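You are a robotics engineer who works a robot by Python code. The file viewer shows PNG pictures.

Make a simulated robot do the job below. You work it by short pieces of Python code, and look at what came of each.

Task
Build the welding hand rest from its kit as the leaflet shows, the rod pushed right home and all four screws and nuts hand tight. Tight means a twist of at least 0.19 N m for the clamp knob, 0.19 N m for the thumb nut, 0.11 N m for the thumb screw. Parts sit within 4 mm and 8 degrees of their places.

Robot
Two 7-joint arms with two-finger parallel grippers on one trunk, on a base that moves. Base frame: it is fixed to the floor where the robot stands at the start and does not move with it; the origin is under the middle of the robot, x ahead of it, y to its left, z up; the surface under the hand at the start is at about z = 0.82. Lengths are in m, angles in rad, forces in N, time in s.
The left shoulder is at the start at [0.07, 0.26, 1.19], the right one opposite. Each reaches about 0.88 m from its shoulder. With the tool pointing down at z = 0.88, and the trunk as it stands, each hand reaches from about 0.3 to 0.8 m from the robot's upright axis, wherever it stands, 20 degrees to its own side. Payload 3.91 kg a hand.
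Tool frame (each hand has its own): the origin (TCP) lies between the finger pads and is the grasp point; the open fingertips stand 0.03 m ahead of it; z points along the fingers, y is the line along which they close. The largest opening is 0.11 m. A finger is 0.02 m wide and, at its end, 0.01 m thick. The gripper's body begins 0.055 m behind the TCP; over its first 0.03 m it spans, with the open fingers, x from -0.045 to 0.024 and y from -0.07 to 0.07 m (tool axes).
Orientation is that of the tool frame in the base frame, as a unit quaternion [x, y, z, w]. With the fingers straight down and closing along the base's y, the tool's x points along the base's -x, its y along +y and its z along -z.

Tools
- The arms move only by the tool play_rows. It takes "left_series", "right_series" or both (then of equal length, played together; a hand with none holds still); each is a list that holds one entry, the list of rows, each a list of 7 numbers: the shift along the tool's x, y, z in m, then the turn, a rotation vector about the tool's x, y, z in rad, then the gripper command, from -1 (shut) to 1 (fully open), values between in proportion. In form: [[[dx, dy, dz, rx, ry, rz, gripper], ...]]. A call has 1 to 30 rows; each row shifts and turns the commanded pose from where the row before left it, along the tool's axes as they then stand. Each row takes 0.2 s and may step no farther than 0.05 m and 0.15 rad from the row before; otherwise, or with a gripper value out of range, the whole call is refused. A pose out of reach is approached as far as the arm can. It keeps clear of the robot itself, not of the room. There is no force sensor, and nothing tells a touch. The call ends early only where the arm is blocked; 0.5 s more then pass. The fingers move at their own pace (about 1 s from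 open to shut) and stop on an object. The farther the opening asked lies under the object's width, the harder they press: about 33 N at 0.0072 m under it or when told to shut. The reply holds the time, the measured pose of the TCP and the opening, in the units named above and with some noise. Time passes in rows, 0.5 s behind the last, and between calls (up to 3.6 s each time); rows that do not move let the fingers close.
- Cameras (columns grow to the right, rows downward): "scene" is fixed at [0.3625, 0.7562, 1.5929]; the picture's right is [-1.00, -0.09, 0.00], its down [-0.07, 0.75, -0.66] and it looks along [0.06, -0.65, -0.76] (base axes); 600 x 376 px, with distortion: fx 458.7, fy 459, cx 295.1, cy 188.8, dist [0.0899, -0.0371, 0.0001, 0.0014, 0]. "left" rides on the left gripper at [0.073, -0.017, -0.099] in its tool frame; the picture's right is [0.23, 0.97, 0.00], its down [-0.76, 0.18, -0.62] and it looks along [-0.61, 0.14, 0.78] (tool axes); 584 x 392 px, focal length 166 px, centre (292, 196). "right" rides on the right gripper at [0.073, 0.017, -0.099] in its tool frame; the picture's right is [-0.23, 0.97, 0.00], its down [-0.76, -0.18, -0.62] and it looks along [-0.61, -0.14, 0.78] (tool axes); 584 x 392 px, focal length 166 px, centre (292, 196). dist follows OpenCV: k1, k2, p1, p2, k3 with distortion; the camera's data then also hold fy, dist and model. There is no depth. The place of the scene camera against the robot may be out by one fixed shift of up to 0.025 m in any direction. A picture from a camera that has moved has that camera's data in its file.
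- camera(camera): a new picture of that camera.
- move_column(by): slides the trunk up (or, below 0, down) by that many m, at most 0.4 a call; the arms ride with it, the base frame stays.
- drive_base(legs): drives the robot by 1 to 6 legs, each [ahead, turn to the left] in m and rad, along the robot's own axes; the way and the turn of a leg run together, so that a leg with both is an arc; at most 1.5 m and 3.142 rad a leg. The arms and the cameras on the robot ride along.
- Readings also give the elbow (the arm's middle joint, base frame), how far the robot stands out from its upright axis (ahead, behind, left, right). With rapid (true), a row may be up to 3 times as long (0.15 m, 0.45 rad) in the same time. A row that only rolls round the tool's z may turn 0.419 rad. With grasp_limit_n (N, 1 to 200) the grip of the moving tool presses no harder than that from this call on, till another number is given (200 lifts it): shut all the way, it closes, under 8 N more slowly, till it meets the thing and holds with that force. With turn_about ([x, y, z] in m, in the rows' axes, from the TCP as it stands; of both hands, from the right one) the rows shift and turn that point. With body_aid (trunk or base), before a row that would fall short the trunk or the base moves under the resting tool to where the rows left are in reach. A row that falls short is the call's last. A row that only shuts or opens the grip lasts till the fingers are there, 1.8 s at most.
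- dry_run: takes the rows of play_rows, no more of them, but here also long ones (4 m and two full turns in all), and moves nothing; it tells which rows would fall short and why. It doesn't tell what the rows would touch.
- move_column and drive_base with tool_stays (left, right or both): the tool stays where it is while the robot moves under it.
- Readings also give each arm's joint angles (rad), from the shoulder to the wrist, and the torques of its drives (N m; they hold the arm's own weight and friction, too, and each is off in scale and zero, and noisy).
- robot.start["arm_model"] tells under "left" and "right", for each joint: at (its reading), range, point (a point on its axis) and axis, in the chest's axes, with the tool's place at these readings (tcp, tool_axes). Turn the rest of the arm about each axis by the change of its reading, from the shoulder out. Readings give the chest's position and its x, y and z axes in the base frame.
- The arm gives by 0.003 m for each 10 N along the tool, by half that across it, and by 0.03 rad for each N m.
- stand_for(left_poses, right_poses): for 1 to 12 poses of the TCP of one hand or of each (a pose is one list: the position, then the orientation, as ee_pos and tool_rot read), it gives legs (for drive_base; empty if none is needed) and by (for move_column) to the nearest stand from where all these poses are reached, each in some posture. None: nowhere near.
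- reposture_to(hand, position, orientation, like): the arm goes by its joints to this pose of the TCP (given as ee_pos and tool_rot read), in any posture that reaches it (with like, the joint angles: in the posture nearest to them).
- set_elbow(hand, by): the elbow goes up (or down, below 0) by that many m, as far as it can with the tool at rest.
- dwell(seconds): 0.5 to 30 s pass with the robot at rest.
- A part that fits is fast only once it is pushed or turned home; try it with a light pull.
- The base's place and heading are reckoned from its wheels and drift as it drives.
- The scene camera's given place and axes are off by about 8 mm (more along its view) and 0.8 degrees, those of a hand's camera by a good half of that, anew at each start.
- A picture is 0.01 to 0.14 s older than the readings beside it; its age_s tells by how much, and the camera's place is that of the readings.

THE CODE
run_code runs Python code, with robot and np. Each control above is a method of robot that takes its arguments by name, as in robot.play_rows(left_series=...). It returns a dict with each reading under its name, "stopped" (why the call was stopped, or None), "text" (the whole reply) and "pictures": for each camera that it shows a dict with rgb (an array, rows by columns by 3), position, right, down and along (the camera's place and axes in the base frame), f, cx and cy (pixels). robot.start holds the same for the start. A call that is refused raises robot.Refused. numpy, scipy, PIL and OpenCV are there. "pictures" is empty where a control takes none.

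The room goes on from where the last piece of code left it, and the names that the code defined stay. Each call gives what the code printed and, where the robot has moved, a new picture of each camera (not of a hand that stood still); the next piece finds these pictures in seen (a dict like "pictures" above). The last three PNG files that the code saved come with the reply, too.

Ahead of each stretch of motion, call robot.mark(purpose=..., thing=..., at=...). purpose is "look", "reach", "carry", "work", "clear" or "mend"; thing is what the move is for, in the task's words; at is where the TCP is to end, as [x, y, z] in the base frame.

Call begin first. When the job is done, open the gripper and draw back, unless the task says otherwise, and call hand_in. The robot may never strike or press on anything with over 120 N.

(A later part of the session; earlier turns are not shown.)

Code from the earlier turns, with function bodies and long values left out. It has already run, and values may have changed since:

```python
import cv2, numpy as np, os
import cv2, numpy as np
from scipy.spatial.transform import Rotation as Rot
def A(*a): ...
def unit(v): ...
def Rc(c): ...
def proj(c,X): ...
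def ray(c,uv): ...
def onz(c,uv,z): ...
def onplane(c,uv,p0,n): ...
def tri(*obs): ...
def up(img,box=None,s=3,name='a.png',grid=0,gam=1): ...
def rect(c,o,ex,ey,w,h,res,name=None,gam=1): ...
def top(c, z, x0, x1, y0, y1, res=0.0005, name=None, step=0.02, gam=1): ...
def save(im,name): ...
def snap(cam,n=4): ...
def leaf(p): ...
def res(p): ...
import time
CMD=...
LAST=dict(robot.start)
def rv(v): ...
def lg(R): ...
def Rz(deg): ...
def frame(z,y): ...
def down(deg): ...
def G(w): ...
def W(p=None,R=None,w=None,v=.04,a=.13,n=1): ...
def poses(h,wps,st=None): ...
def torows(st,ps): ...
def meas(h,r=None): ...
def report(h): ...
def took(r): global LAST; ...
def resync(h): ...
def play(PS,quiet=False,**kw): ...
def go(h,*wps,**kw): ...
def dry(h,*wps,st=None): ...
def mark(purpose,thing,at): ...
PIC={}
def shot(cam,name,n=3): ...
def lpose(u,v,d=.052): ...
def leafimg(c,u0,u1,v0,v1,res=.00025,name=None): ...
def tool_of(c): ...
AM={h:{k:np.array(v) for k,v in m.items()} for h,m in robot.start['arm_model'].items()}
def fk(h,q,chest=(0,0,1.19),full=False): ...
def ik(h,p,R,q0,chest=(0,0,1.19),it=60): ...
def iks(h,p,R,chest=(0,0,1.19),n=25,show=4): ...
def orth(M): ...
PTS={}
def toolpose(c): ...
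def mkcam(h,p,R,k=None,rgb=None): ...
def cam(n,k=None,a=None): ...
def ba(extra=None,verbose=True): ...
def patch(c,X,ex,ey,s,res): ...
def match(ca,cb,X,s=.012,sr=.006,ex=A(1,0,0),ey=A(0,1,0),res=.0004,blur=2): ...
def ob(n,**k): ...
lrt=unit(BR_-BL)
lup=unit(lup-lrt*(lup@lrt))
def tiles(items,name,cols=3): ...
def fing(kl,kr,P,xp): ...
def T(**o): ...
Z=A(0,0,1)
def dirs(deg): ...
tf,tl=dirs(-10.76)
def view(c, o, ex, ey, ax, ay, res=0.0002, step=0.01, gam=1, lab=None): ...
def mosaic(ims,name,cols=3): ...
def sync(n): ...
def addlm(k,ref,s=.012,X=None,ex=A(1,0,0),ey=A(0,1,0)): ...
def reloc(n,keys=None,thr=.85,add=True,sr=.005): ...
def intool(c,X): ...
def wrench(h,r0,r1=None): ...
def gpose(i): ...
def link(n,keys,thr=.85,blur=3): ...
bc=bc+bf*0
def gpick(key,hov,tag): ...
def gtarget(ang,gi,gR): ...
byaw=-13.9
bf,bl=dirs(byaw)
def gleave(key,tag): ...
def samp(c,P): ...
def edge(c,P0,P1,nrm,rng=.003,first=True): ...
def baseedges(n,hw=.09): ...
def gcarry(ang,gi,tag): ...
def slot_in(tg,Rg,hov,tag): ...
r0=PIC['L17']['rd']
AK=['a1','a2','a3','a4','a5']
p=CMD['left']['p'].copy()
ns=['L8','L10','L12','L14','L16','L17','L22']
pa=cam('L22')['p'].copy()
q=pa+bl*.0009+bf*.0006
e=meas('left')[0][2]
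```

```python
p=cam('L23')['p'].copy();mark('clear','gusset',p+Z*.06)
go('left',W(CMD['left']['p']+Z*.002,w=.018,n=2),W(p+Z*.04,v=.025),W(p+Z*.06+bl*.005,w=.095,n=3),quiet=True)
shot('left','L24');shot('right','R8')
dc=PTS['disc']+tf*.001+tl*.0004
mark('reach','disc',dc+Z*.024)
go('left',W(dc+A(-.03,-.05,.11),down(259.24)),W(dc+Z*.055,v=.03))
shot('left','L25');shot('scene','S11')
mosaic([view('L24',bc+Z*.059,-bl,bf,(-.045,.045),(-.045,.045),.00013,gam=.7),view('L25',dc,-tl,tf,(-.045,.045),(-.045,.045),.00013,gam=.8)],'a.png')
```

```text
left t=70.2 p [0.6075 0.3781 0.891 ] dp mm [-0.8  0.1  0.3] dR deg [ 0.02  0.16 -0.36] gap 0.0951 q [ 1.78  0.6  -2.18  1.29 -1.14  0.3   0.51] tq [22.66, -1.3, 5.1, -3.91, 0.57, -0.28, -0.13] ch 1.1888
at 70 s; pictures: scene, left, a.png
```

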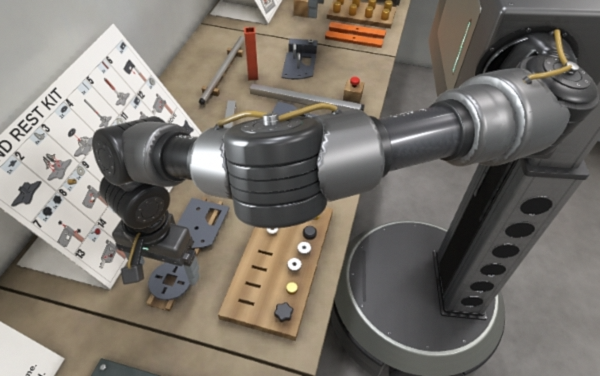

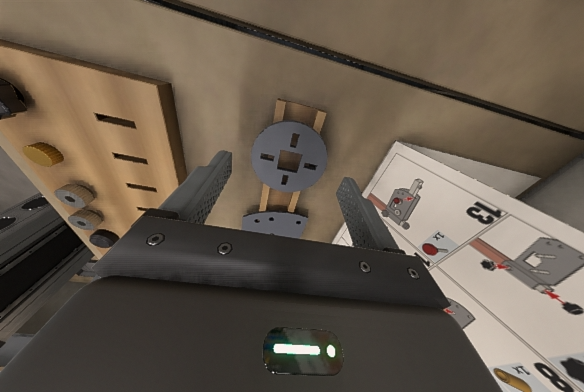

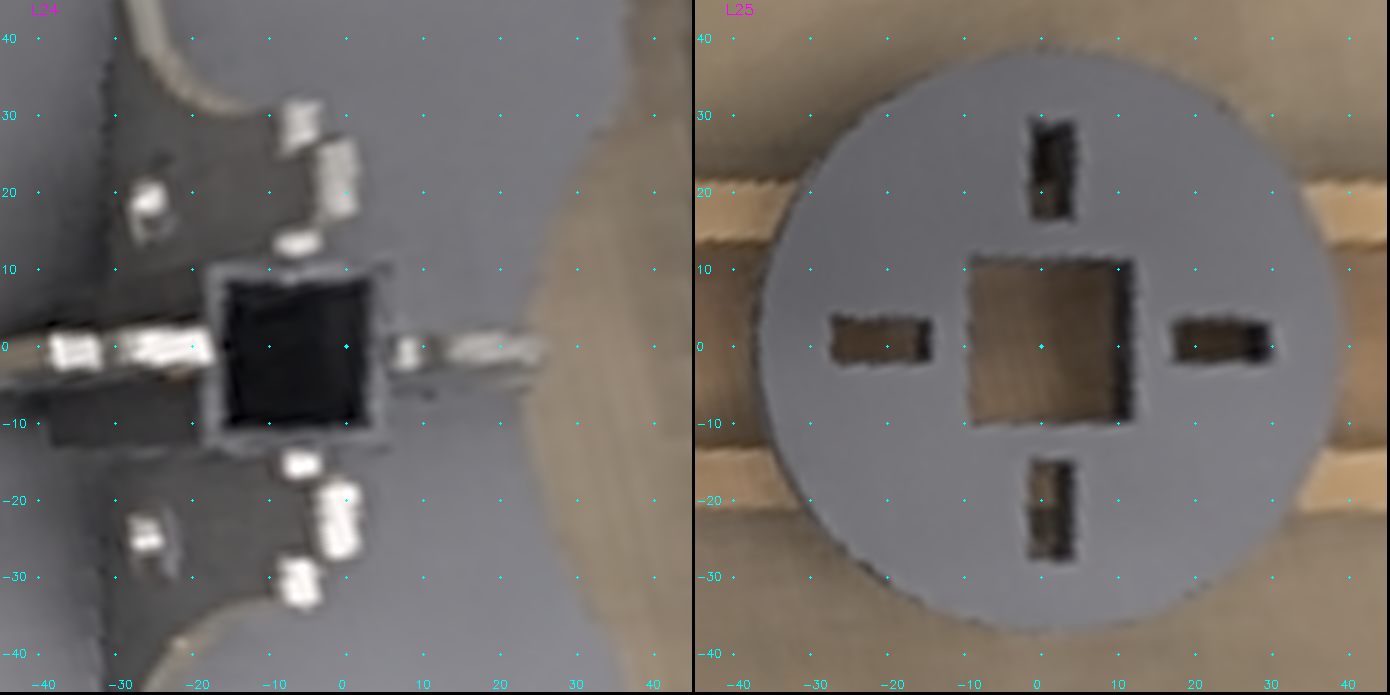

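```python
sync('L25');pg=dc-tl*.0006+tf*.0007;pg[2]=.857
mark('reach','disc',pg)
go('left',W(pg,down(259.24),v=.012),quiet=True)
go('left',W(w=.066))
shot('left','L26')
Rg=down(byaw+270);ph=bc+Z*(.059+.007+.007+.02)
mark('carry','disc',ph)
p0=CMD['left']['p'].copy()
go('left',W(p0+Z*.02,v=.012),W(p0+A(-.03,-.05,.075)),W(ph+A(.015,.04,.025),Rg),W(ph+Z*.012,v=.025),W(ph,v=.006))
shot('left','L27');shot('right','R9');shot('scene','S12')
def tview(n,z,ax=(-.045,.045),ay=(-.045,.045),res=.00013,gam=.7,step=.01):
    c=cam(n);R=c['R'];return view(c,c['p']+R[:,2]*z,R[:,1],R[:,0],ax,ay,res,step,gam,n+' tool y right, x up, z=%.1f'%(z*1e3))
mosaic([tview('L26',.02),tview('L27',.02)],'a.png');baseedges('L27');
```

```text
sync left [ 0.1 -0.6  0.7] [ 0.07  0.11 -0.27]
left t=72.1 p [0.609  0.3767 0.8556] dp mm [ 0.1 -0.6 -1.4] dR deg [-0.41 -0.04  0.3 ] gap 0.0749 q [ 1.7   0.59 -2.18  1.24 -1.09  0.28  0.51] tq [22.91, -0.59, 4.84, -3.69, 0.45, -0.29, -0.12] ch 1.1888
left t=76.3 p [ 0.4078 -0.0399  0.9253] dp mm [ 2.7 -0.4 -0.1] dR deg [-0.18 -0.14  0.41] gap 0.0749 q [ 1.82 -0.13 -1.87  1.82 -1.2   0.15  1.71] tq [19.05, 2.86, 6.0, -3.72, 0.46, -0.32, -0.28] ch 1.1889
L27 F,L,N,R [  nan  0.4  -0.9  -0.65 -1.45  0.15   nan  0.4 ]
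at 76 s; pictures: scene, left, a.png
```

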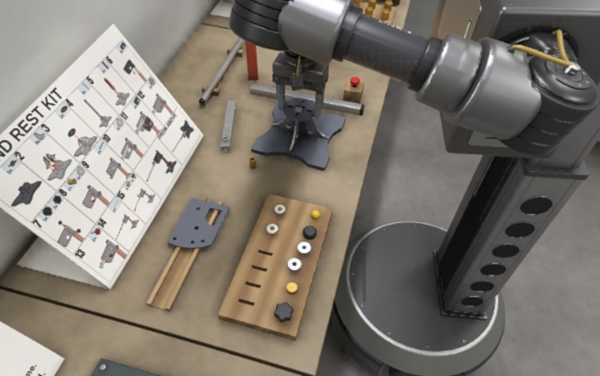

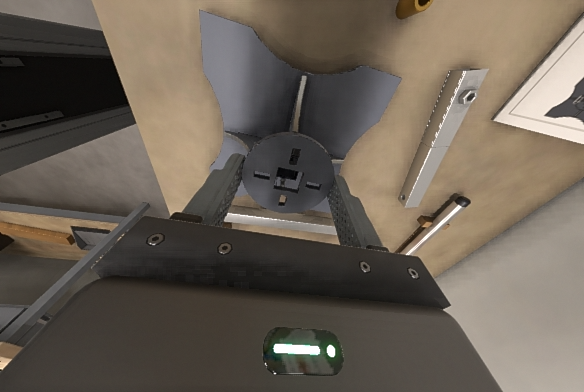

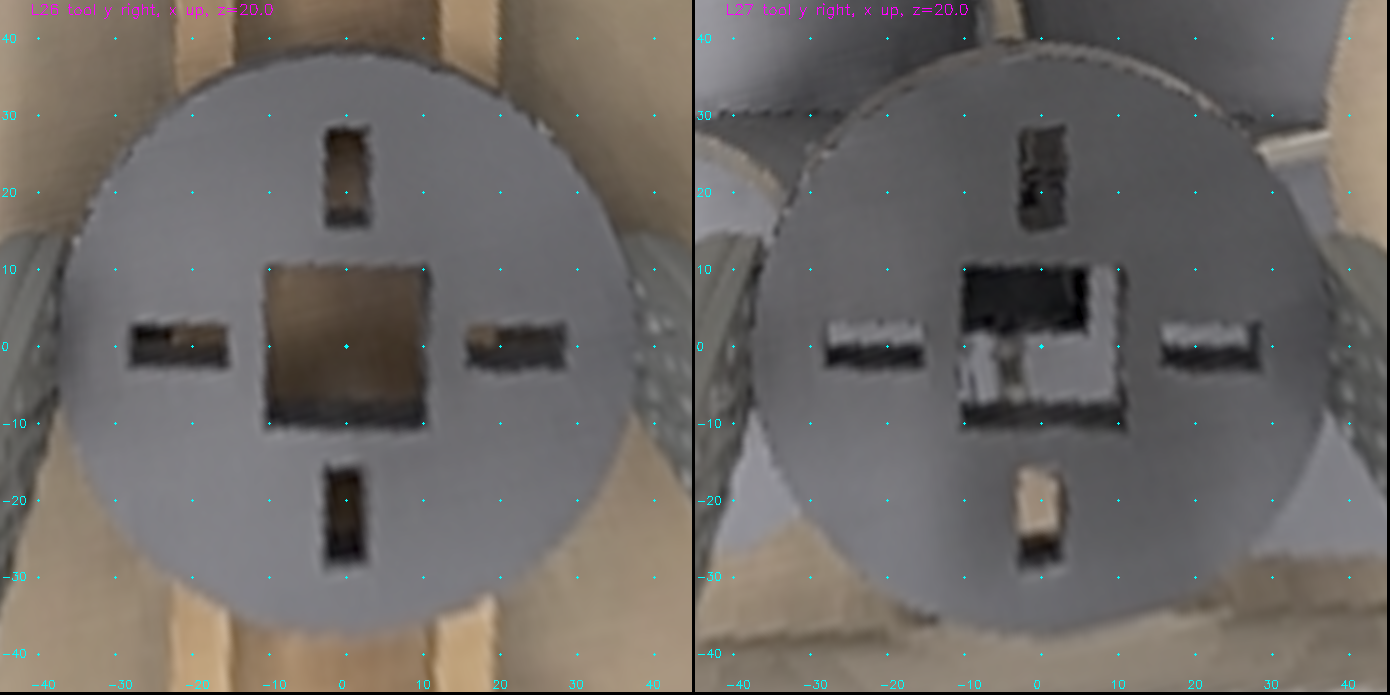

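```python
def toolview(n,o,ax,ay,res=.00015,gam=.7,step=.01): return view(n,o,bf,bl,ax,ay,res,step,gam)
mosaic([toolview('L27',bc,(-.095,.095),(.03,.098),.00013,.6),toolview('L24',bc,(-.095,.095),(.03,.098),.00013,.6)],'a.png',1)
mosaic([toolview(n,bc+Z*.05,(-.02,.02),(-.02,.02),.0001,.6,.005) for n in('L27','L24')]+[view('R9',bc,bf,Z,(-.04,.05),(.03,.1),.00015)],'b.png',3)
print(np.round((cam('L27')['p']-bc)@np.array([bf,bl,Z]).T*1e3,2),np.degrees(lg(cam('L27')['R']@Rg.T)))
```

```text
[ 2.49  0.41 92.95] [-0.1261 -0.1679  0.3529]
at 76 s; pictures: a.png, b.png
```

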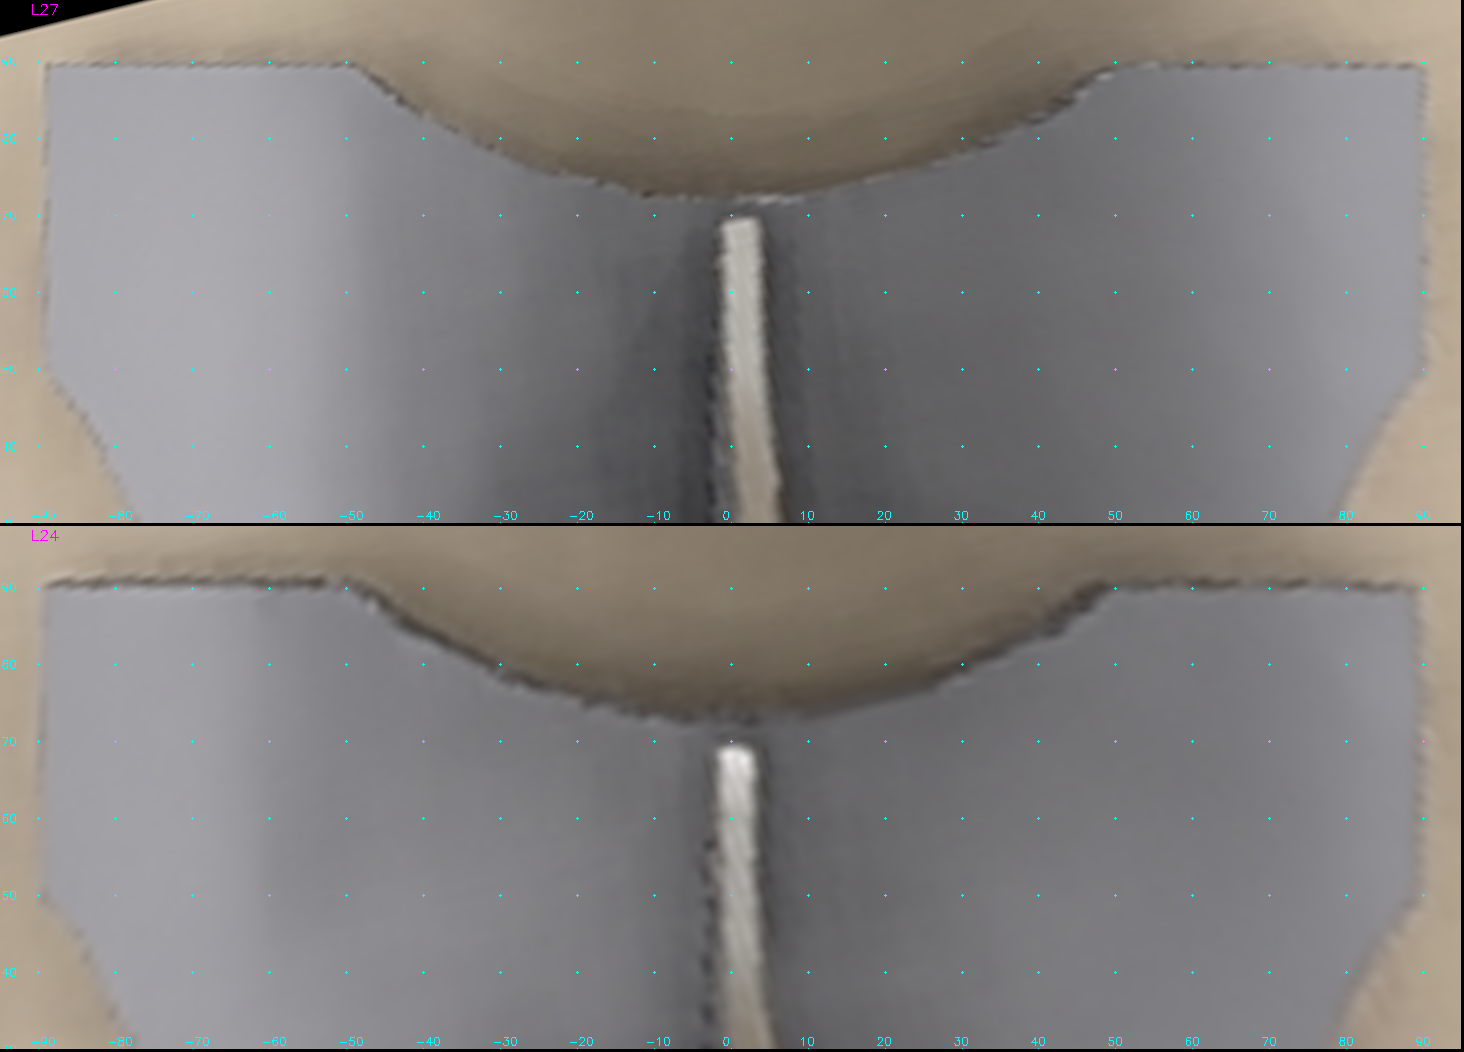

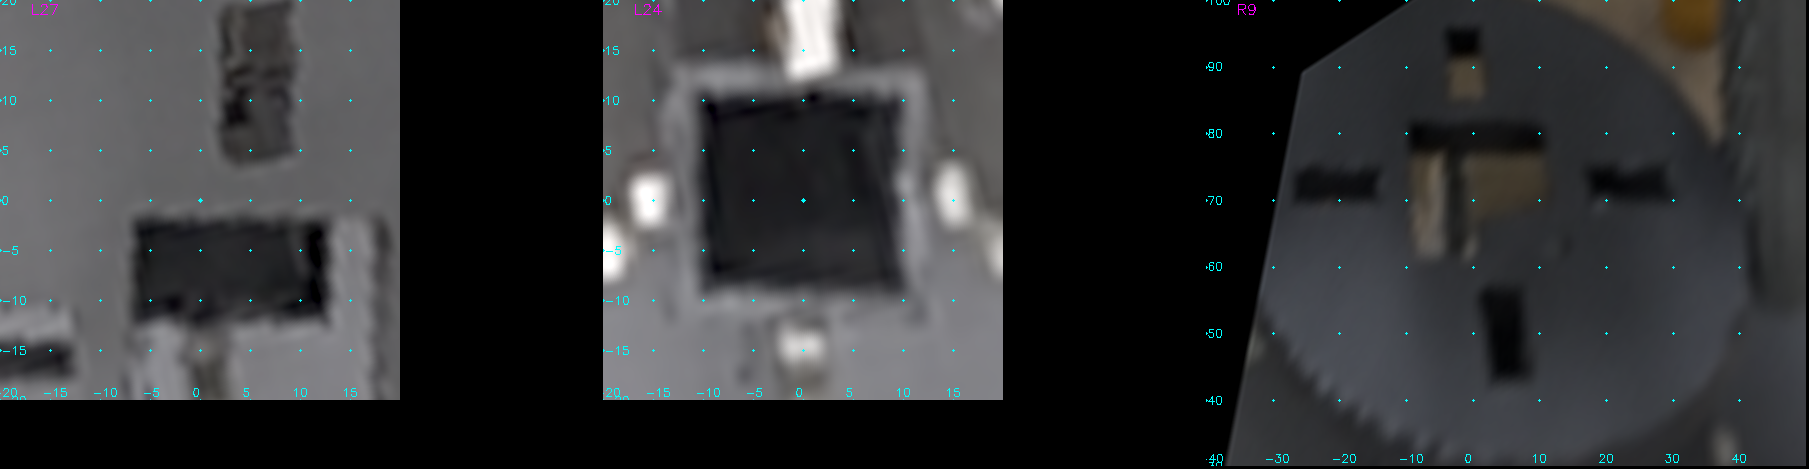

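```python
sync('L27');c=cam('L27')
for k,uv,z in(('b1',(200.5,20),.8324),('b2',(401,78),.8324),('b3',(303.5,78),.8364),('b4',(467,96),.845),('b5',(356,67),.8324)):addlm(k,'L27',.01,onz(c,uv,z))
BK=['b1','b2','b3','b4','b5']
tg=bc+bf*.0001-bl*.0001;tg[2]=.908;Rg2=down(byaw+270.45)
go('left',W(tg+Z*.014,Rg2),W(tg+Z*.0105,v=.002))
shot('left','L28');reloc('L28',BK,add=False);c=cam('L28')
print(np.round((c['p']+c['R'][:,2]*.025-tg)@np.array([bf,bl,Z]).T*1e3,2),np.degrees(lg(c['R']@Rg2.T)))
mosaic([tview('L28',.027)],'a.png')
```

```text
sync left [ 2.5 -0.2 -0.1] [-0.13 -0.17  0.35]
left t=77.3 p [ 0.4043 -0.0397  0.9181] dp mm [-0.9 -0.1 -0.4] dR deg [-0.11 -0.23 -0.2 ] gap 0.0749 q [ 1.8  -0.13 -1.87  1.83 -1.19  0.14  1.71] tq [18.97, 2.89, 6.2, -3.0, 0.56, -0.27, -0.23] ch 1.1889
reloc L28 [-0.5 -0.3  0.3] [-0.01 -0.01  0.03] {'b2': 0.2, 'b3': 0.1, 'b4': 0.4, 'b5': 0.4}
[ -0.28  -0.36 -14.54] [-0.0709 -0.215  -0.2346]
at 77 s; pictures: scene, left, a.png
```

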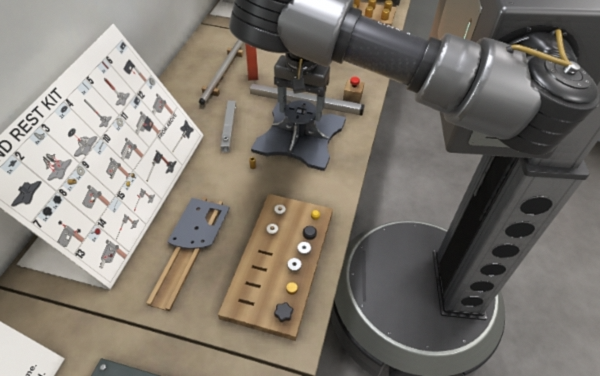

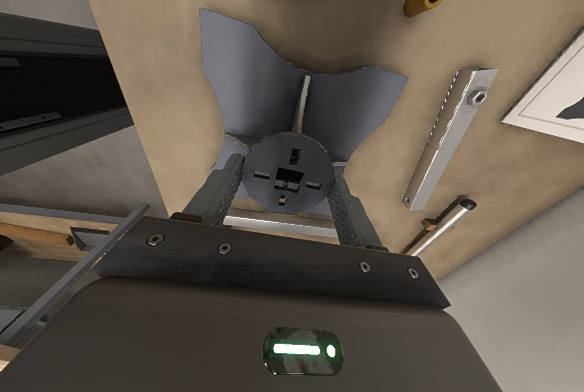

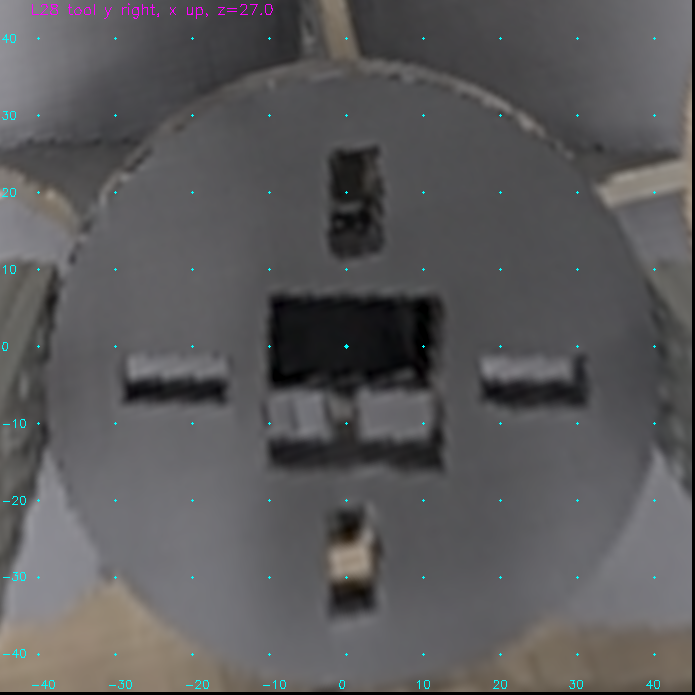

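```python
r0=LAST;p=CMD['left']['p']+bf*.0003+bl*.0003
mark('work','disc',tg)
go('left',W(p-Z*.0075,v=.0025));e=meas('left')[0][2]-CMD['left']['p'][2];wrench('left',r0)
if e<.0025:
    go('left',W(p-Z*.0145,v=.0025));wrench('left',r0)
shot('left','L29');reloc('L29',BK,add=False);c=cam('L29');shot('right','R10')
print(np.round((c['p']-tg)@np.array([bf,bl,Z]).T*1e3,2),np.degrees(lg(c['R']@Rg2.T)))
mosaic([tview('L29',.02),view('R10',bc,bf,Z,(-.04,.05),(.01,.09),.00015)],'a.png')
```

```text
left t=78.6 p [ 0.4051 -0.0391  0.911 ] dp mm [-0.4  0.3  0. ] dR deg [-0.11 -0.23 -0.2 ] gap 0.0749 q [ 1.79 -0.13 -1.88  1.82 -1.19  0.12  1.71] tq [19.05, 2.83, 5.31, -3.44, 0.43, -0.2, -0.11] ch 1.1889
applied F [ 1.2 -0.5 -1.3] M [0.27 0.21 0.12]
left t=79.5 p [ 0.4057 -0.0412  0.907 ] dp mm [ 0.2 -1.8  3. ] dR deg [-0.25 -0.05 -0.2 ] gap 0.0749 q [ 1.78 -0.14 -1.89  1.81 -1.18  0.12  1.7 ] tq [15.35, 0.37, 4.43, -2.2, 0.73, -0.17, -0.04] ch 1.189
applied F [-3.  -2.7 -9.7] M [ 0.6  -0.49  0.19]
reloc L29 [-0.3  0.9  0.8] [ 0.01 -0.01  0.04] {'b2': 0.5, 'b3': 0.2, 'b4': 0.1, 'b5': 0.6}
[ 0.93 -0.13 -0.  ] [-0.2079 -0.0471 -0.2058]
at 80 s; pictures: scene, left, a.png
```

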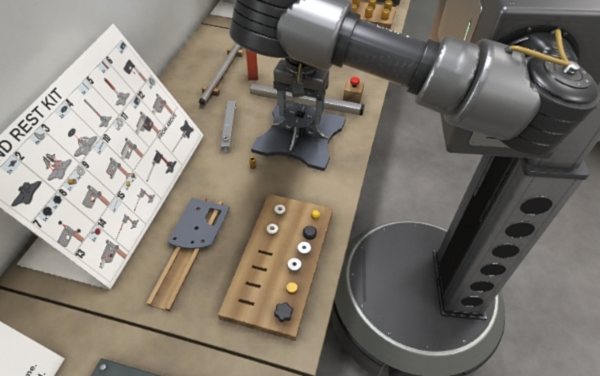

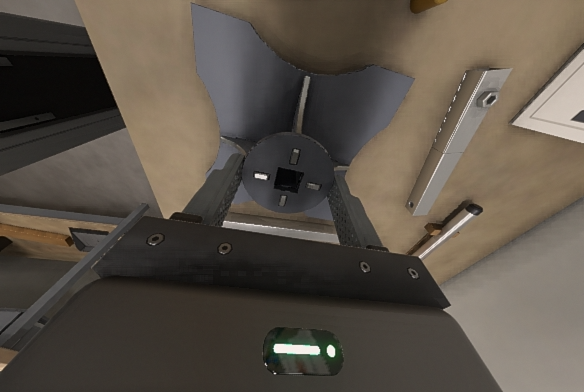

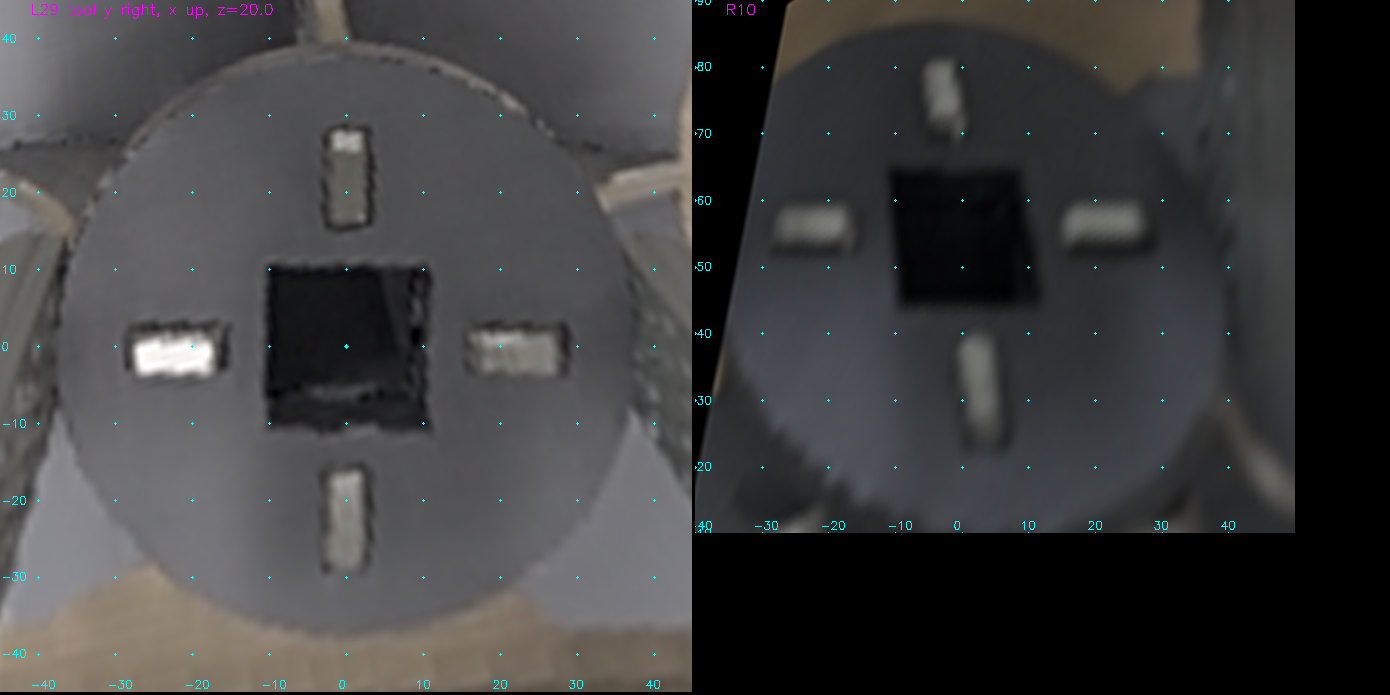

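```python
tiles([('L14',(440,35,520,105),6,10,.8),('L7',(500,205,580,275),6,10,.8),('L9',(470,0,550,70),6,10,.8),('S3',(232,68,280,110),10,10,.8),('S3',(335,85,383,127),10,10,.8),('R8',(345,145,393,187),10,10,.8)],'a.png')
mosaic([view('Lf1',lpose(.242,.216,0),lrt,lup,(-.013,.013),(-.035,.035),.00008,0),view('Lf1',lpose(.311,.216,0),lrt,lup,(-.013,.013),(-.035,.035),.00008,0),view('Lf1',lpose(.382,.216,0),lrt,lup,(-.022,.022),(-.035,.035),.00008,0),view('L25',lpose(.04,.135,0),lrt,lup,(-.025,.015),(-.035,.035),.00008,0)],'b.png',4)
mosaic([view(n,A(.41,-.175,.84),-tl,tf,(-.05,.05),(-.17,.17),.0004,.02) for n in('R0','R8','S3','L9','L13')],'c.png',5)
```

```text
at 80 s; pictures: a.png, c.png
```

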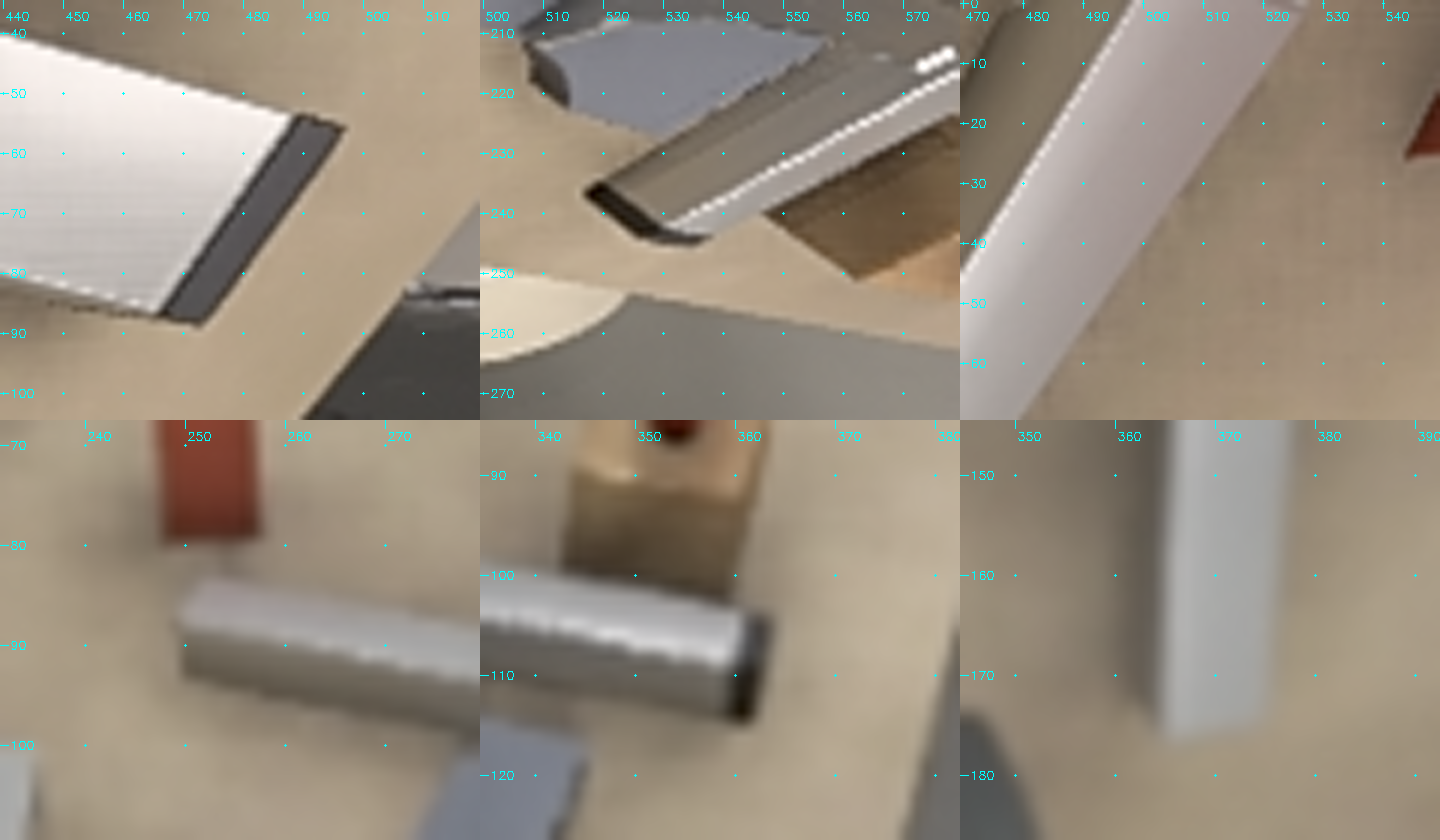

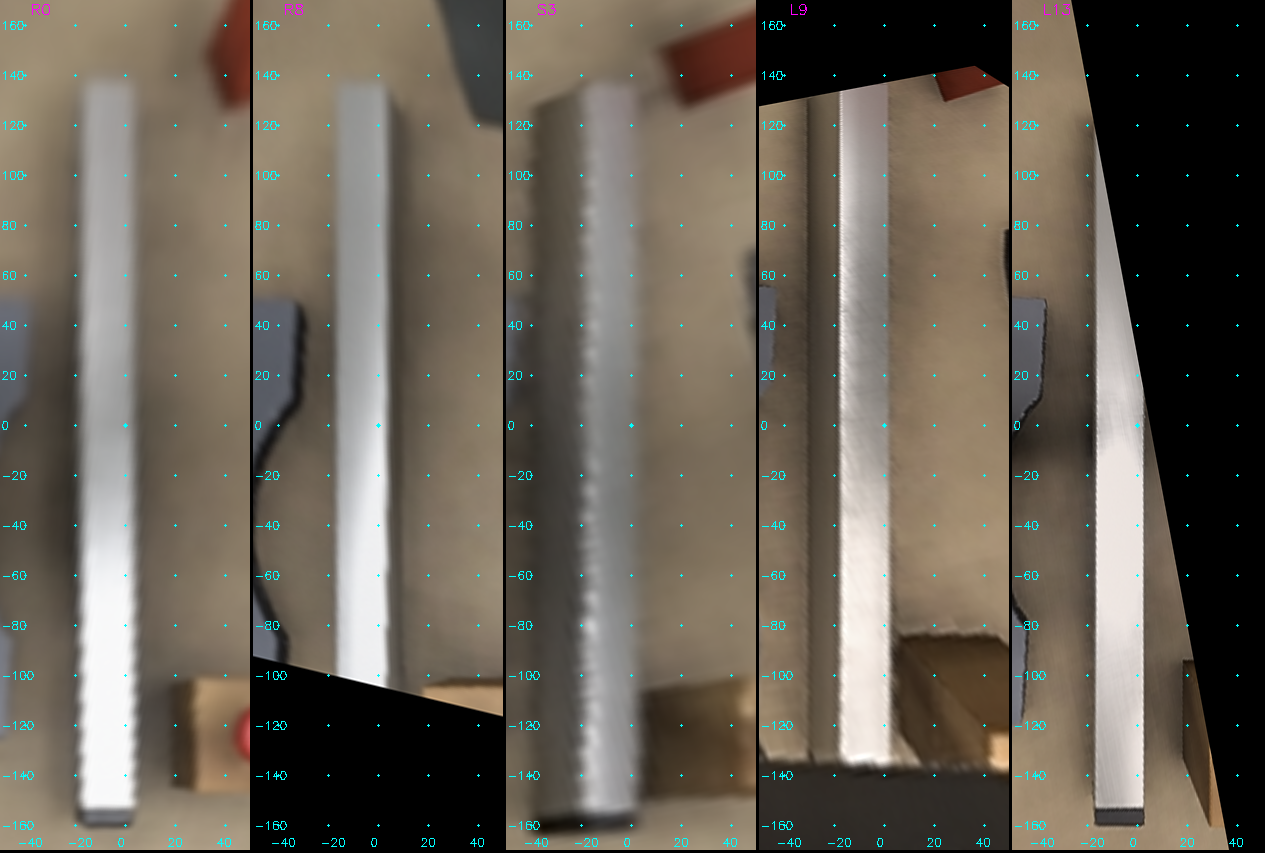

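View /workdir/runs/start0/b.png

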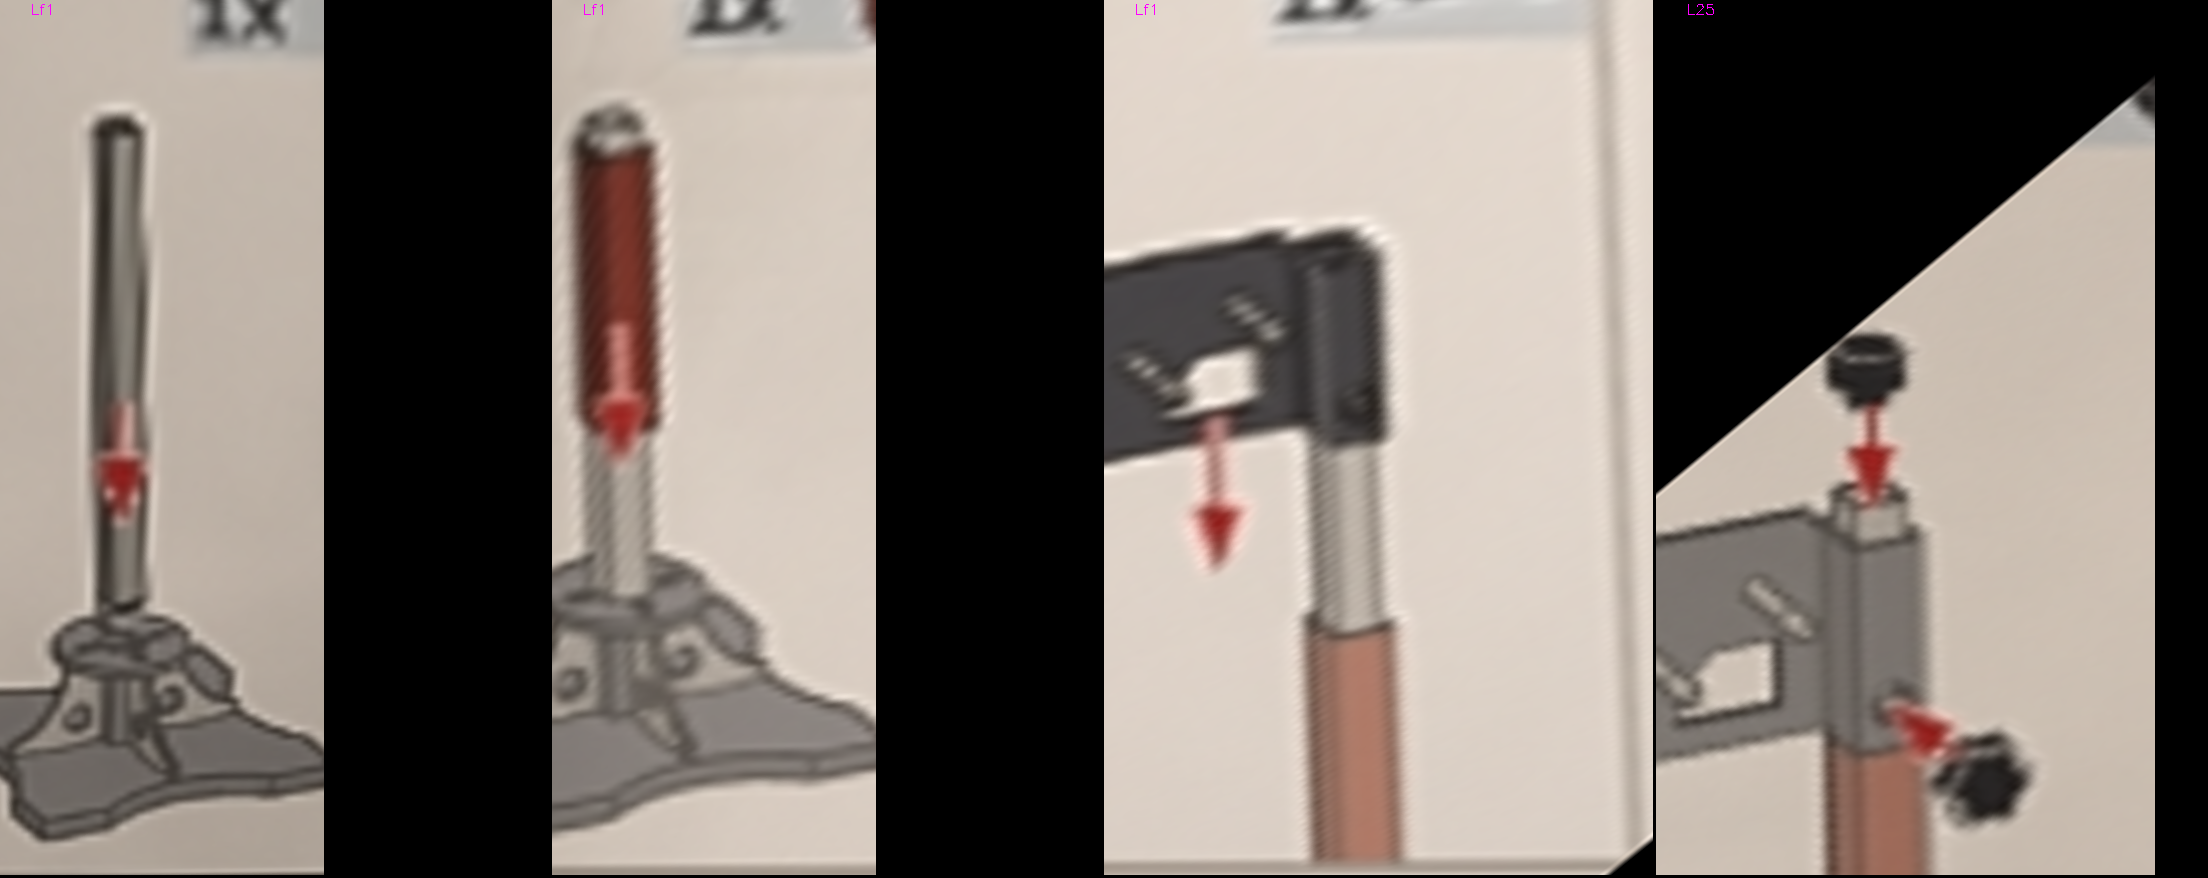

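```python
def Q(p,R): return [float(x) for x in list(p)+list(Rot.from_matrix(R).as_quat())]
def pitched(yaw,a):   # a deg up from straight down, toward the heading; camera behind/below
    return down(yaw)@rv((0,-np.radians(a),0))
print(pitched(0,90))
P0=A(bc[0],bc[1],0)
Lp=[Q(P0-bf*.11+bl*.03+Z*1.09,pitched(byaw,90)),Q(P0-bf*.10+Z*1.04,pitched(byaw,90)),Q(P0-bf*.01+bl*.07+Z*1.07,pitched(byaw,90)),Q((.59,.245,.86),down(169)),Q((.385,.43,.87),down(169)),Q((.5,.07,.87),down(169)),Q((.585,.0,.86),down(79)),Q(P0+Z*1.19,down(169))]
Rp=[Q((.385,-.163,.855),pitched(-10.76,-25)),Q(P0-bf*.02+Z*1.04,pitched(byaw,65)),Q(P0-bf*.02+Z*1.22,pitched(byaw,65)),Q((.43,-.39,.855),pitched(-5,-25)),Q((.53,-.253,.93),pitched(-5,65)),Q((.28,-.197,.89),down(0))]
print(robot.stand_for(left_poses=Lp)['text']);print(robot.stand_for(right_poses=Rp)['text']);print(robot.stand_for(left_poses=Lp,right_poses=Rp)['text'])
def unQ(q): return np.array(q[:3]),Rot.from_quat(q[3:]).as_matrix()
for b in(0,.15,.2):
    print('b',b)
    for h,PP in(('left',Lp),('right',Rp)):
        for i,q in enumerate(PP):
            p,R=unQ(q);print(h,i,end='');iks(h,p,R,(-b,0,1.19),20,1)
```

```text
[[-0.  0.  1.]
 [ 0.  1.  0.]
 [-1.  0. -0.]]
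legs: [[0.0, -0.524]]
by: 0.2
legs: [[0.0, -0.785], [-0.1061, 0.0], [0.0, 0.785]]
by: -0.2
legs: None
by: None
b 0
left 0  none
left 1  none
left 2  none
left 3  m 0.38 [ 1.74  0.4  -2.18  1.43 -1.05  0.22 -0.71] elbow [0.43 0.38 1.23]
left 4  m 0.28 [ 1.88  1.15 -2.23  2.15 -1.19 -0.09 -0.82] elbow [0.25 0.59 1.23]
left 5  m 0.44 [ 1.78  0.09 -2.12  1.7  -1.02  0.14 -0.18] elbow [0.44 0.27 1.25]
left 6  m 0.25 [ 1.62 -0.15 -2.    1.02 -1.21  0.27 -2.13] elbow [0.44 0.18 1.19]
left 7  m 0.32 [ 2.51 -0.08 -1.89  1.7  -1.    0.87  0.12] elbow [0.3  0.2  1.49]
right 0  m 0.02 [ 1.8   0.33 -2.31  1.95 -0.81  0.41 -2.98] elbow [ 0.43 -0.36  1.25]
right 1  none
right 2  m 0.01 [ 2.96 -0.34 -1.81  2.37 -1.26  0.14 -1.94] elbow [ 0.14 -0.11  1.53]
right 3  m 0.00 [ 1.8  -0.13  2.32  1.71  0.89  0.57 -3.  ] elbow [ 0.44 -0.23  1.25]
right 4  m 0.20 [ 0.18  0.07 -0.44  2.31  1.23 -1.15 -0.83] elbow [ 0.17 -0.27  0.82]
right 5  none
b 0.15
left 0  m 0.04 [ 0.72  0.03 -0.82  2.48 -1.37 -1.95  1.91] elbow [0.19 0.25 0.92]
left 1  m 0.19 [ 0.23 -0.18 -1.16  2.3   1.28 -0.6  -0.85] elbow [0.02 0.16 0.84]
left 2  m 0.32 [ 1.82  0.19 -2.19  2.18 -0.33 -1.69  2.51] elbow [0.29 0.3  1.27]
left 3  m 0.30 [ 1.22 -0.06 -0.01  0.33  0.35 -1.55  2.66] elbow [0.28 0.24 1.09]
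left 4  m 0.25 [ 1.85  0.8  -2.32  1.58 -1.03  0.19 -1.01] elbow [0.19 0.52 1.25]
left 5  m 0.27 [ 1.64 -0.13 -2.2   0.77 -1.15  0.49 -0.78] elbow [0.29 0.19 1.2 ]
left 6  none
left 7  m 0.08 [ 2.46 -0.31 -2.49  1.17 -0.56  1.2  -0.03] elbow [0.16 0.13 1.45]
right 0  m 0.00 [ 1.65 -0.4   2.26  1.08  1.44  0.56 -1.95] elbow [ 0.28 -0.14  1.2 ]
right 1  none
right 2  m 0.11 [ 2.59 -0.23 -2.07  1.99 -1.35 -0.15 -2.38] elbow [ 0.12 -0.15  1.49]
right 3  none
right 4  m 0.69 [ 0.87  0.69 -1.12  1.82 -0.02 -1.16  1.28] elbow [ 0.16 -0.48  1.  ]
right 5  none
b 0.2
left 0  m 0.14 [ 1.76  0.18 -2.08  2.33 -0.14 -1.87  2.21] elbow [0.24 0.3  1.25]
left 1  m 0.25 [ 0.32 -0.15 -1.04  2.18  1.13 -0.69 -0.65] elbow [-0.    0.18  0.84]
left 2  m 0.50 [ 0.63  0.1  -0.97  2.    0.89 -0.9  -0.11] elbow [0.11 0.27 0.89]
left 3  none
left 4  m 0.21 [ 1.82  0.67 -2.36  1.34 -0.99  0.32 -1.08] elbow [0.17 0.48 1.24]
left 5  m 0.20 [ 1.21 -0.2  -0.07  0.37 -0.72 -1.58 -2.4 ] elbow [0.23 0.18 1.09]
left 6  none
left 7  none
right 0  none
right 1  m 0.03 [ 2.11 -0.38 -2.3   1.85 -1.43 -0.49 -2.19] elbow [ 0.17 -0.1   1.35]
right 2  m 0.13 [ 2.49 -0.2  -2.11  1.82 -1.33 -0.22 -2.55] elbow [ 0.1  -0.16  1.47]
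right 3  m 0.03 [ 1.19  0.25  0.28  0.26 -0.69 -1.98  0.5 ] elbow [ 0.22 -0.36  1.08]
right 4  m 0.89 [ 0.86  0.59 -0.99  1.62 -0.06 -1.05  1.18] elbow [ 0.13 -0.45  0.99]
right 5  none
at 80 s; pictures: scene
```

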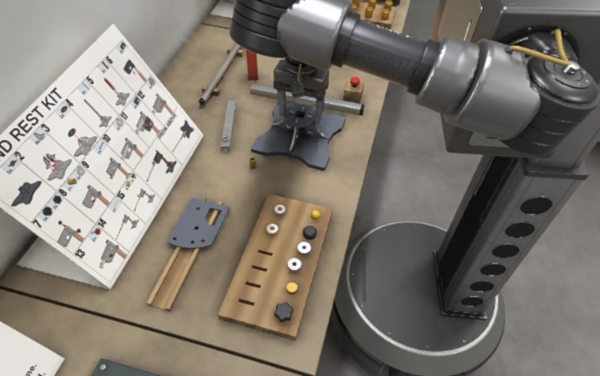

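```python
import shutil;print(shutil.which('gcc'),os.cpu_count())
try:
    import numba;print('numba')
except Exception as e:print(e)
lib5=r'''
def vfk(h,q):
    # q (N,7) -> chest-frame tcp, R, joint points, axes
    m=AM[h];N=len(q);R=np.tile(np.eye(3),(N,1,1));t=np.zeros((N,3));P=np.zeros((N,7,3));Ax=np.zeros((N,7,3))
    for i in range(7):
        a0=unit(m['axis'][i]);K=np.array([[0,-a0[2],a0[1]],[a0[2],0,-a0[0]],[-a0[1],a0[0],0]]);th=(q[:,i]-m['at'][i])[:,None,None]
        Q_=np.eye(3)+np.sin(th)*K+(1-np.cos(th))*(K@K);p0=m['point'][i]
        P[:,i]=R@p0+t;Ax[:,i]=R@a0;R=R@Q_;t=P[:,i]-R@p0
    return R@m['tcp']+t,R@m['tool_axes'].T,P,Ax
def vik(h,p,R,q,it=40):
    lo,hi=AM[h]['range'].T;q=q.copy()
    for k in range(it):
        p1,R1,P,Ax=vfk(h,q);E=R@R1.transpose(0,2,1)
        w=.5*np.stack([E[:,2,1]-E[:,1,2],E[:,0,2]-E[:,2,0],E[:,1,0]-E[:,0,1]],1);s=np.linalg.norm(w,axis=1)+1e-12
        w=w*(np.arctan2(s,(np.trace(E,axis1=1,axis2=2)-1)/2)/s)[:,None]
        e=np.c_[p-p1,.3*w];J=np.concatenate([np.cross(Ax,p1[:,None]-P),.3*Ax],2).transpose(0,2,1)
        dq=(J.transpose(0,2,1)@np.linalg.solve(J@J.transpose(0,2,1)+2e-4*np.eye(6),e[...,None]))[...,0]
        q=q+dq*np.minimum(1,.5/(np.abs(dq).max(1)+1e-9))[:,None]
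    q=(q-(lo+hi)/2+np.pi)%(2*np.pi)-np.pi+(lo+hi)/2
    return q,np.linalg.norm(e,axis=1),P
def tochest(st,p,R):
    Rs=Rz(st[2]);return Rs.T@(np.array(p)-A(st[0],st[1],st[3])),Rs.T@R
def best(h,p,R,st,n=120,roll=False,ret=False):
    lo,hi=AM[h]['range'].T;rs=np.random.RandomState(1);q0=lo+(hi-lo)*rs.rand(n,7);sg=1 if h=='left' else -1
    q0[:,2]=-2.5*rs.rand(n);q0[:,0]=2.5*rs.rand(n);q0[:,1]=-.3+1.5*rs.rand(n)
    pc,Rc_=tochest(st,p,R);q,e,P=vik(h,pc,Rc_,q0)
    M=np.minimum(q-lo,hi-q)
    if roll:M[:,6]=9
    M[:,3]=np.minimum(M[:,3],q[:,3]-.35)
    m=M.min(1);m[e>1e-3]=-9
    clr=np.minimum(np.maximum(P[:,4,0]-.2,np.abs(P[:,4,1])-.3),np.maximum(P[:,3,0]-.2,sg*P[:,3,1]-.27));clr=np.minimum(clr,P[:,3,2]+st[3]-.93)
    m=np.minimum(m,.2+clr*5);m[(q[:,2]>.3)|(q[:,0]<-.3)]=-9
    if ret:return q,m,P
    i=m.argmax();return m[i],q[i],P[i,3]+A(0,0,st[3])
'''
open('lib5.py','w').write(lib5);exec(lib5)
t=time.time();print(best('left',*unQ(Lp[0]),(0,0,-30,1.39)),time.time()-t)
mosaic([view(n,A(.43,-.335,.825),-tl,tf,(-.08,.09),(-.07,.07),.0003) for n in('R8','S3','L9','R0')],'a.png',2)
mosaic([view(n,A(.549,-.253,.961),-tl,tf,(-.03,.03),(-.03,.03),.00015) for n in('R0','S3')],'b.png',2)
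```

```text
None 2
No module named 'numba'
(np.float64(-0.7716794320376075), array([ 0.0833,  0.1734, -2.0032,  2.3449,  2.1915,  0.3625, -0.4658]), array([0.0884, 0.2976, 1.0128])) 0.08649301528930664
at 80 s; pictures: a.png, b.png
```

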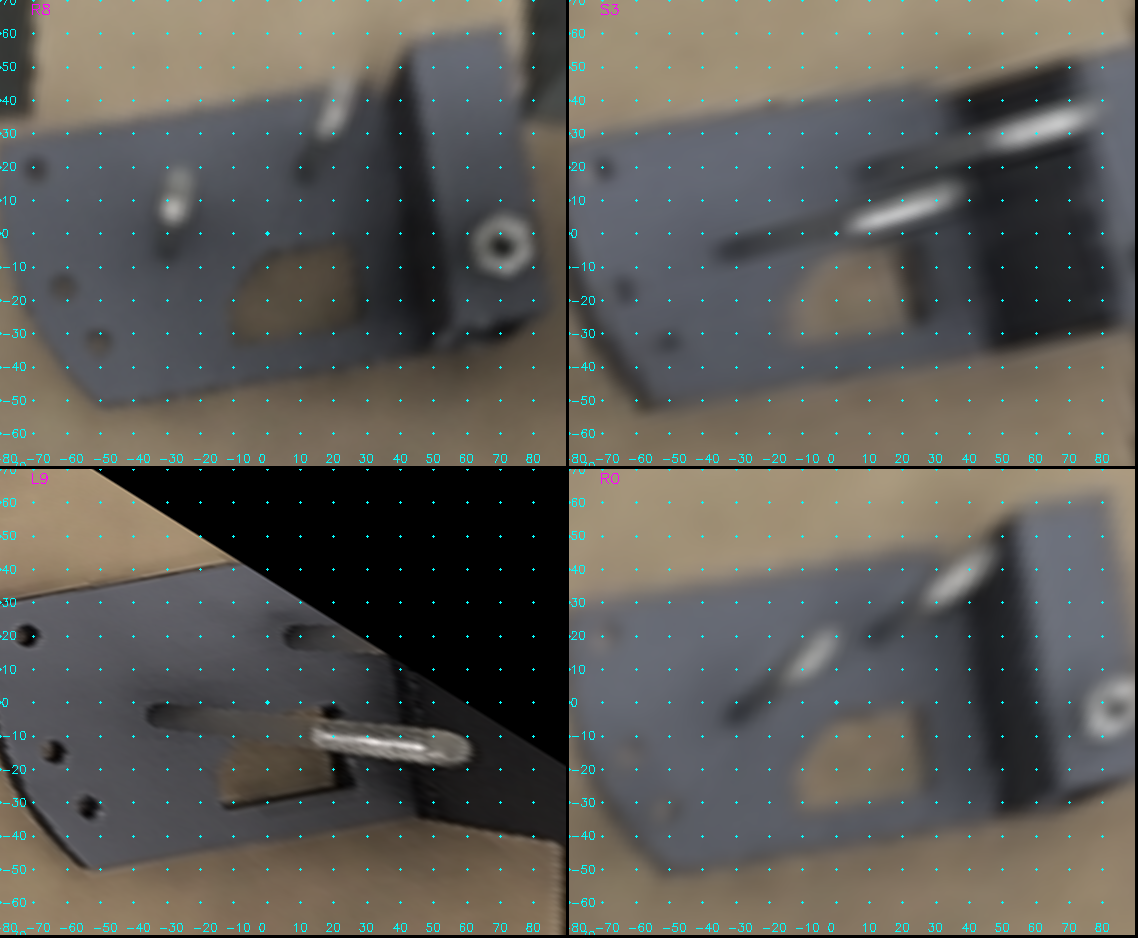

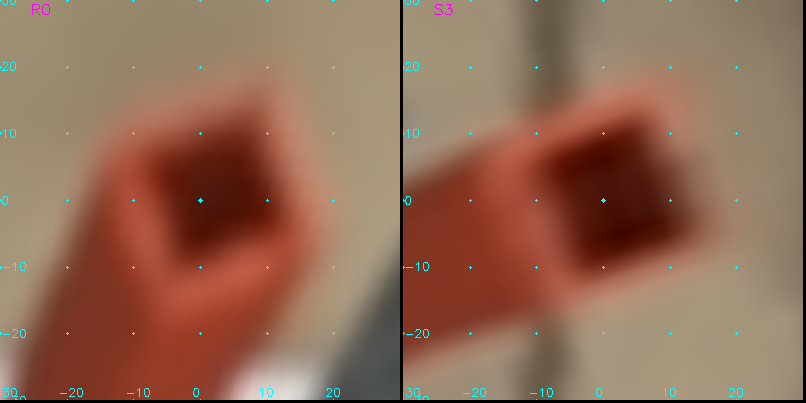

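```python
H=pitched(byaw,90)
def F(f,l,z): return P0+bf*f+bl*l+Z*z
LP_={'knobA':(F(-.095,0,1.045),H),'studA':(F(-.085,.04,1.09),H),'pinA':(F(-.11,.12,1.09),H),'studS':(F(-.02,.04,1.09),H),'cover':((.59,.245,.86),down(169)),'knobP':((.385,.43,.87),down(169)),'tipP':((.352,.21,.87),down(169)),'cap':(F(0,0,1.19),down(169))}
def scan(h,PP,sts,top=12):
    out=[]
    for st in sts:
        ms=[]
        for k,(p,R) in PP.items():
            ms.append(best(h,p,R,st,40,roll=True)[0])
            if ms[-1]<-.1:break
        out.append((min(ms),st,ms))
    out.sort(key=lambda x:-x[0]);print(list(PP))
    for m,st,ms in out[:top]:print(st,np.round(ms,2))
    return out
t=time.time()
oL=scan('left',LP_,[(-b,0,th,z) for b in(0,.05,.1,.15,.2) for th in(0,-14,-30,-45,-60) for z in(1.0,1.1,1.19,1.28,1.36)],20);print(time.time()-t)
```

```text
['knobA', 'studA', 'pinA', 'studS', 'cover', 'knobP', 'tipP', 'cap']
(-0.15, 0, -14, 1.36) [0.14 0.2  0.08 0.35 0.12 0.54 0.39 0.19]
(-0.1, 0, 0, 1.28) [-0.03 -0.   -0.02  0.16  0.37  0.3   0.19  0.2 ]
(-0.15, 0, -30, 1.36) [-0.03 -0.03 -0.04  0.24  0.44  0.8   0.51  0.11]
(-0.2, 0, -30, 1.36) [ 0.19  0.19  0.08  0.34 -0.04  0.72  0.54  0.11]
(-0.15, 0, 0, 1.19) [-0.05  0.1  -0.04  0.27  0.09  0.13  0.31  0.09]
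(-0.15, 0, -14, 1.28) [ 0.08  0.06 -0.05  0.13  0.35  0.39  0.2   0.22]
(-0.15, 0, 0, 1.0) [ 0.02  0.1  -0.05  0.28  0.07  0.07  0.17 -0.07]
(-0.15, 0, 0, 1.1) [ 0.01  0.07 -0.1   0.27  0.19  0.11  0.11 -0.04]
(-0.2, 0, -14, 1.19) [-0.04  0.04 -0.1 ]
(-0.1, 0, -14, 1.28) [-0.1]
(-0.1, 0, -14, 1.36) [-0.11]
(-0.2, 0, -14, 1.0) [ 0.    0.03 -0.11]
(-0.15, 0, -14, 1.0) [-0.12]
(-0.15, 0, -30, 1.28) [-0.01 -0.13]
(-0.2, 0, -30, 1.28) [ 0.09 -0.02 -0.14]
(-0.1, 0, 0, 1.1) [-0.15]
(-0.2, 0, -30, 1.19) [-0.15]
(-0.15, 0, -14, 1.19) [-0.15]
(-0.1, 0, 0, 1.19) [-0.15]
(-0.05, 0, 0, 1.0) [-0.16]
15.678147554397583
at 80 s; pictures: none, as the robot has not moved
```

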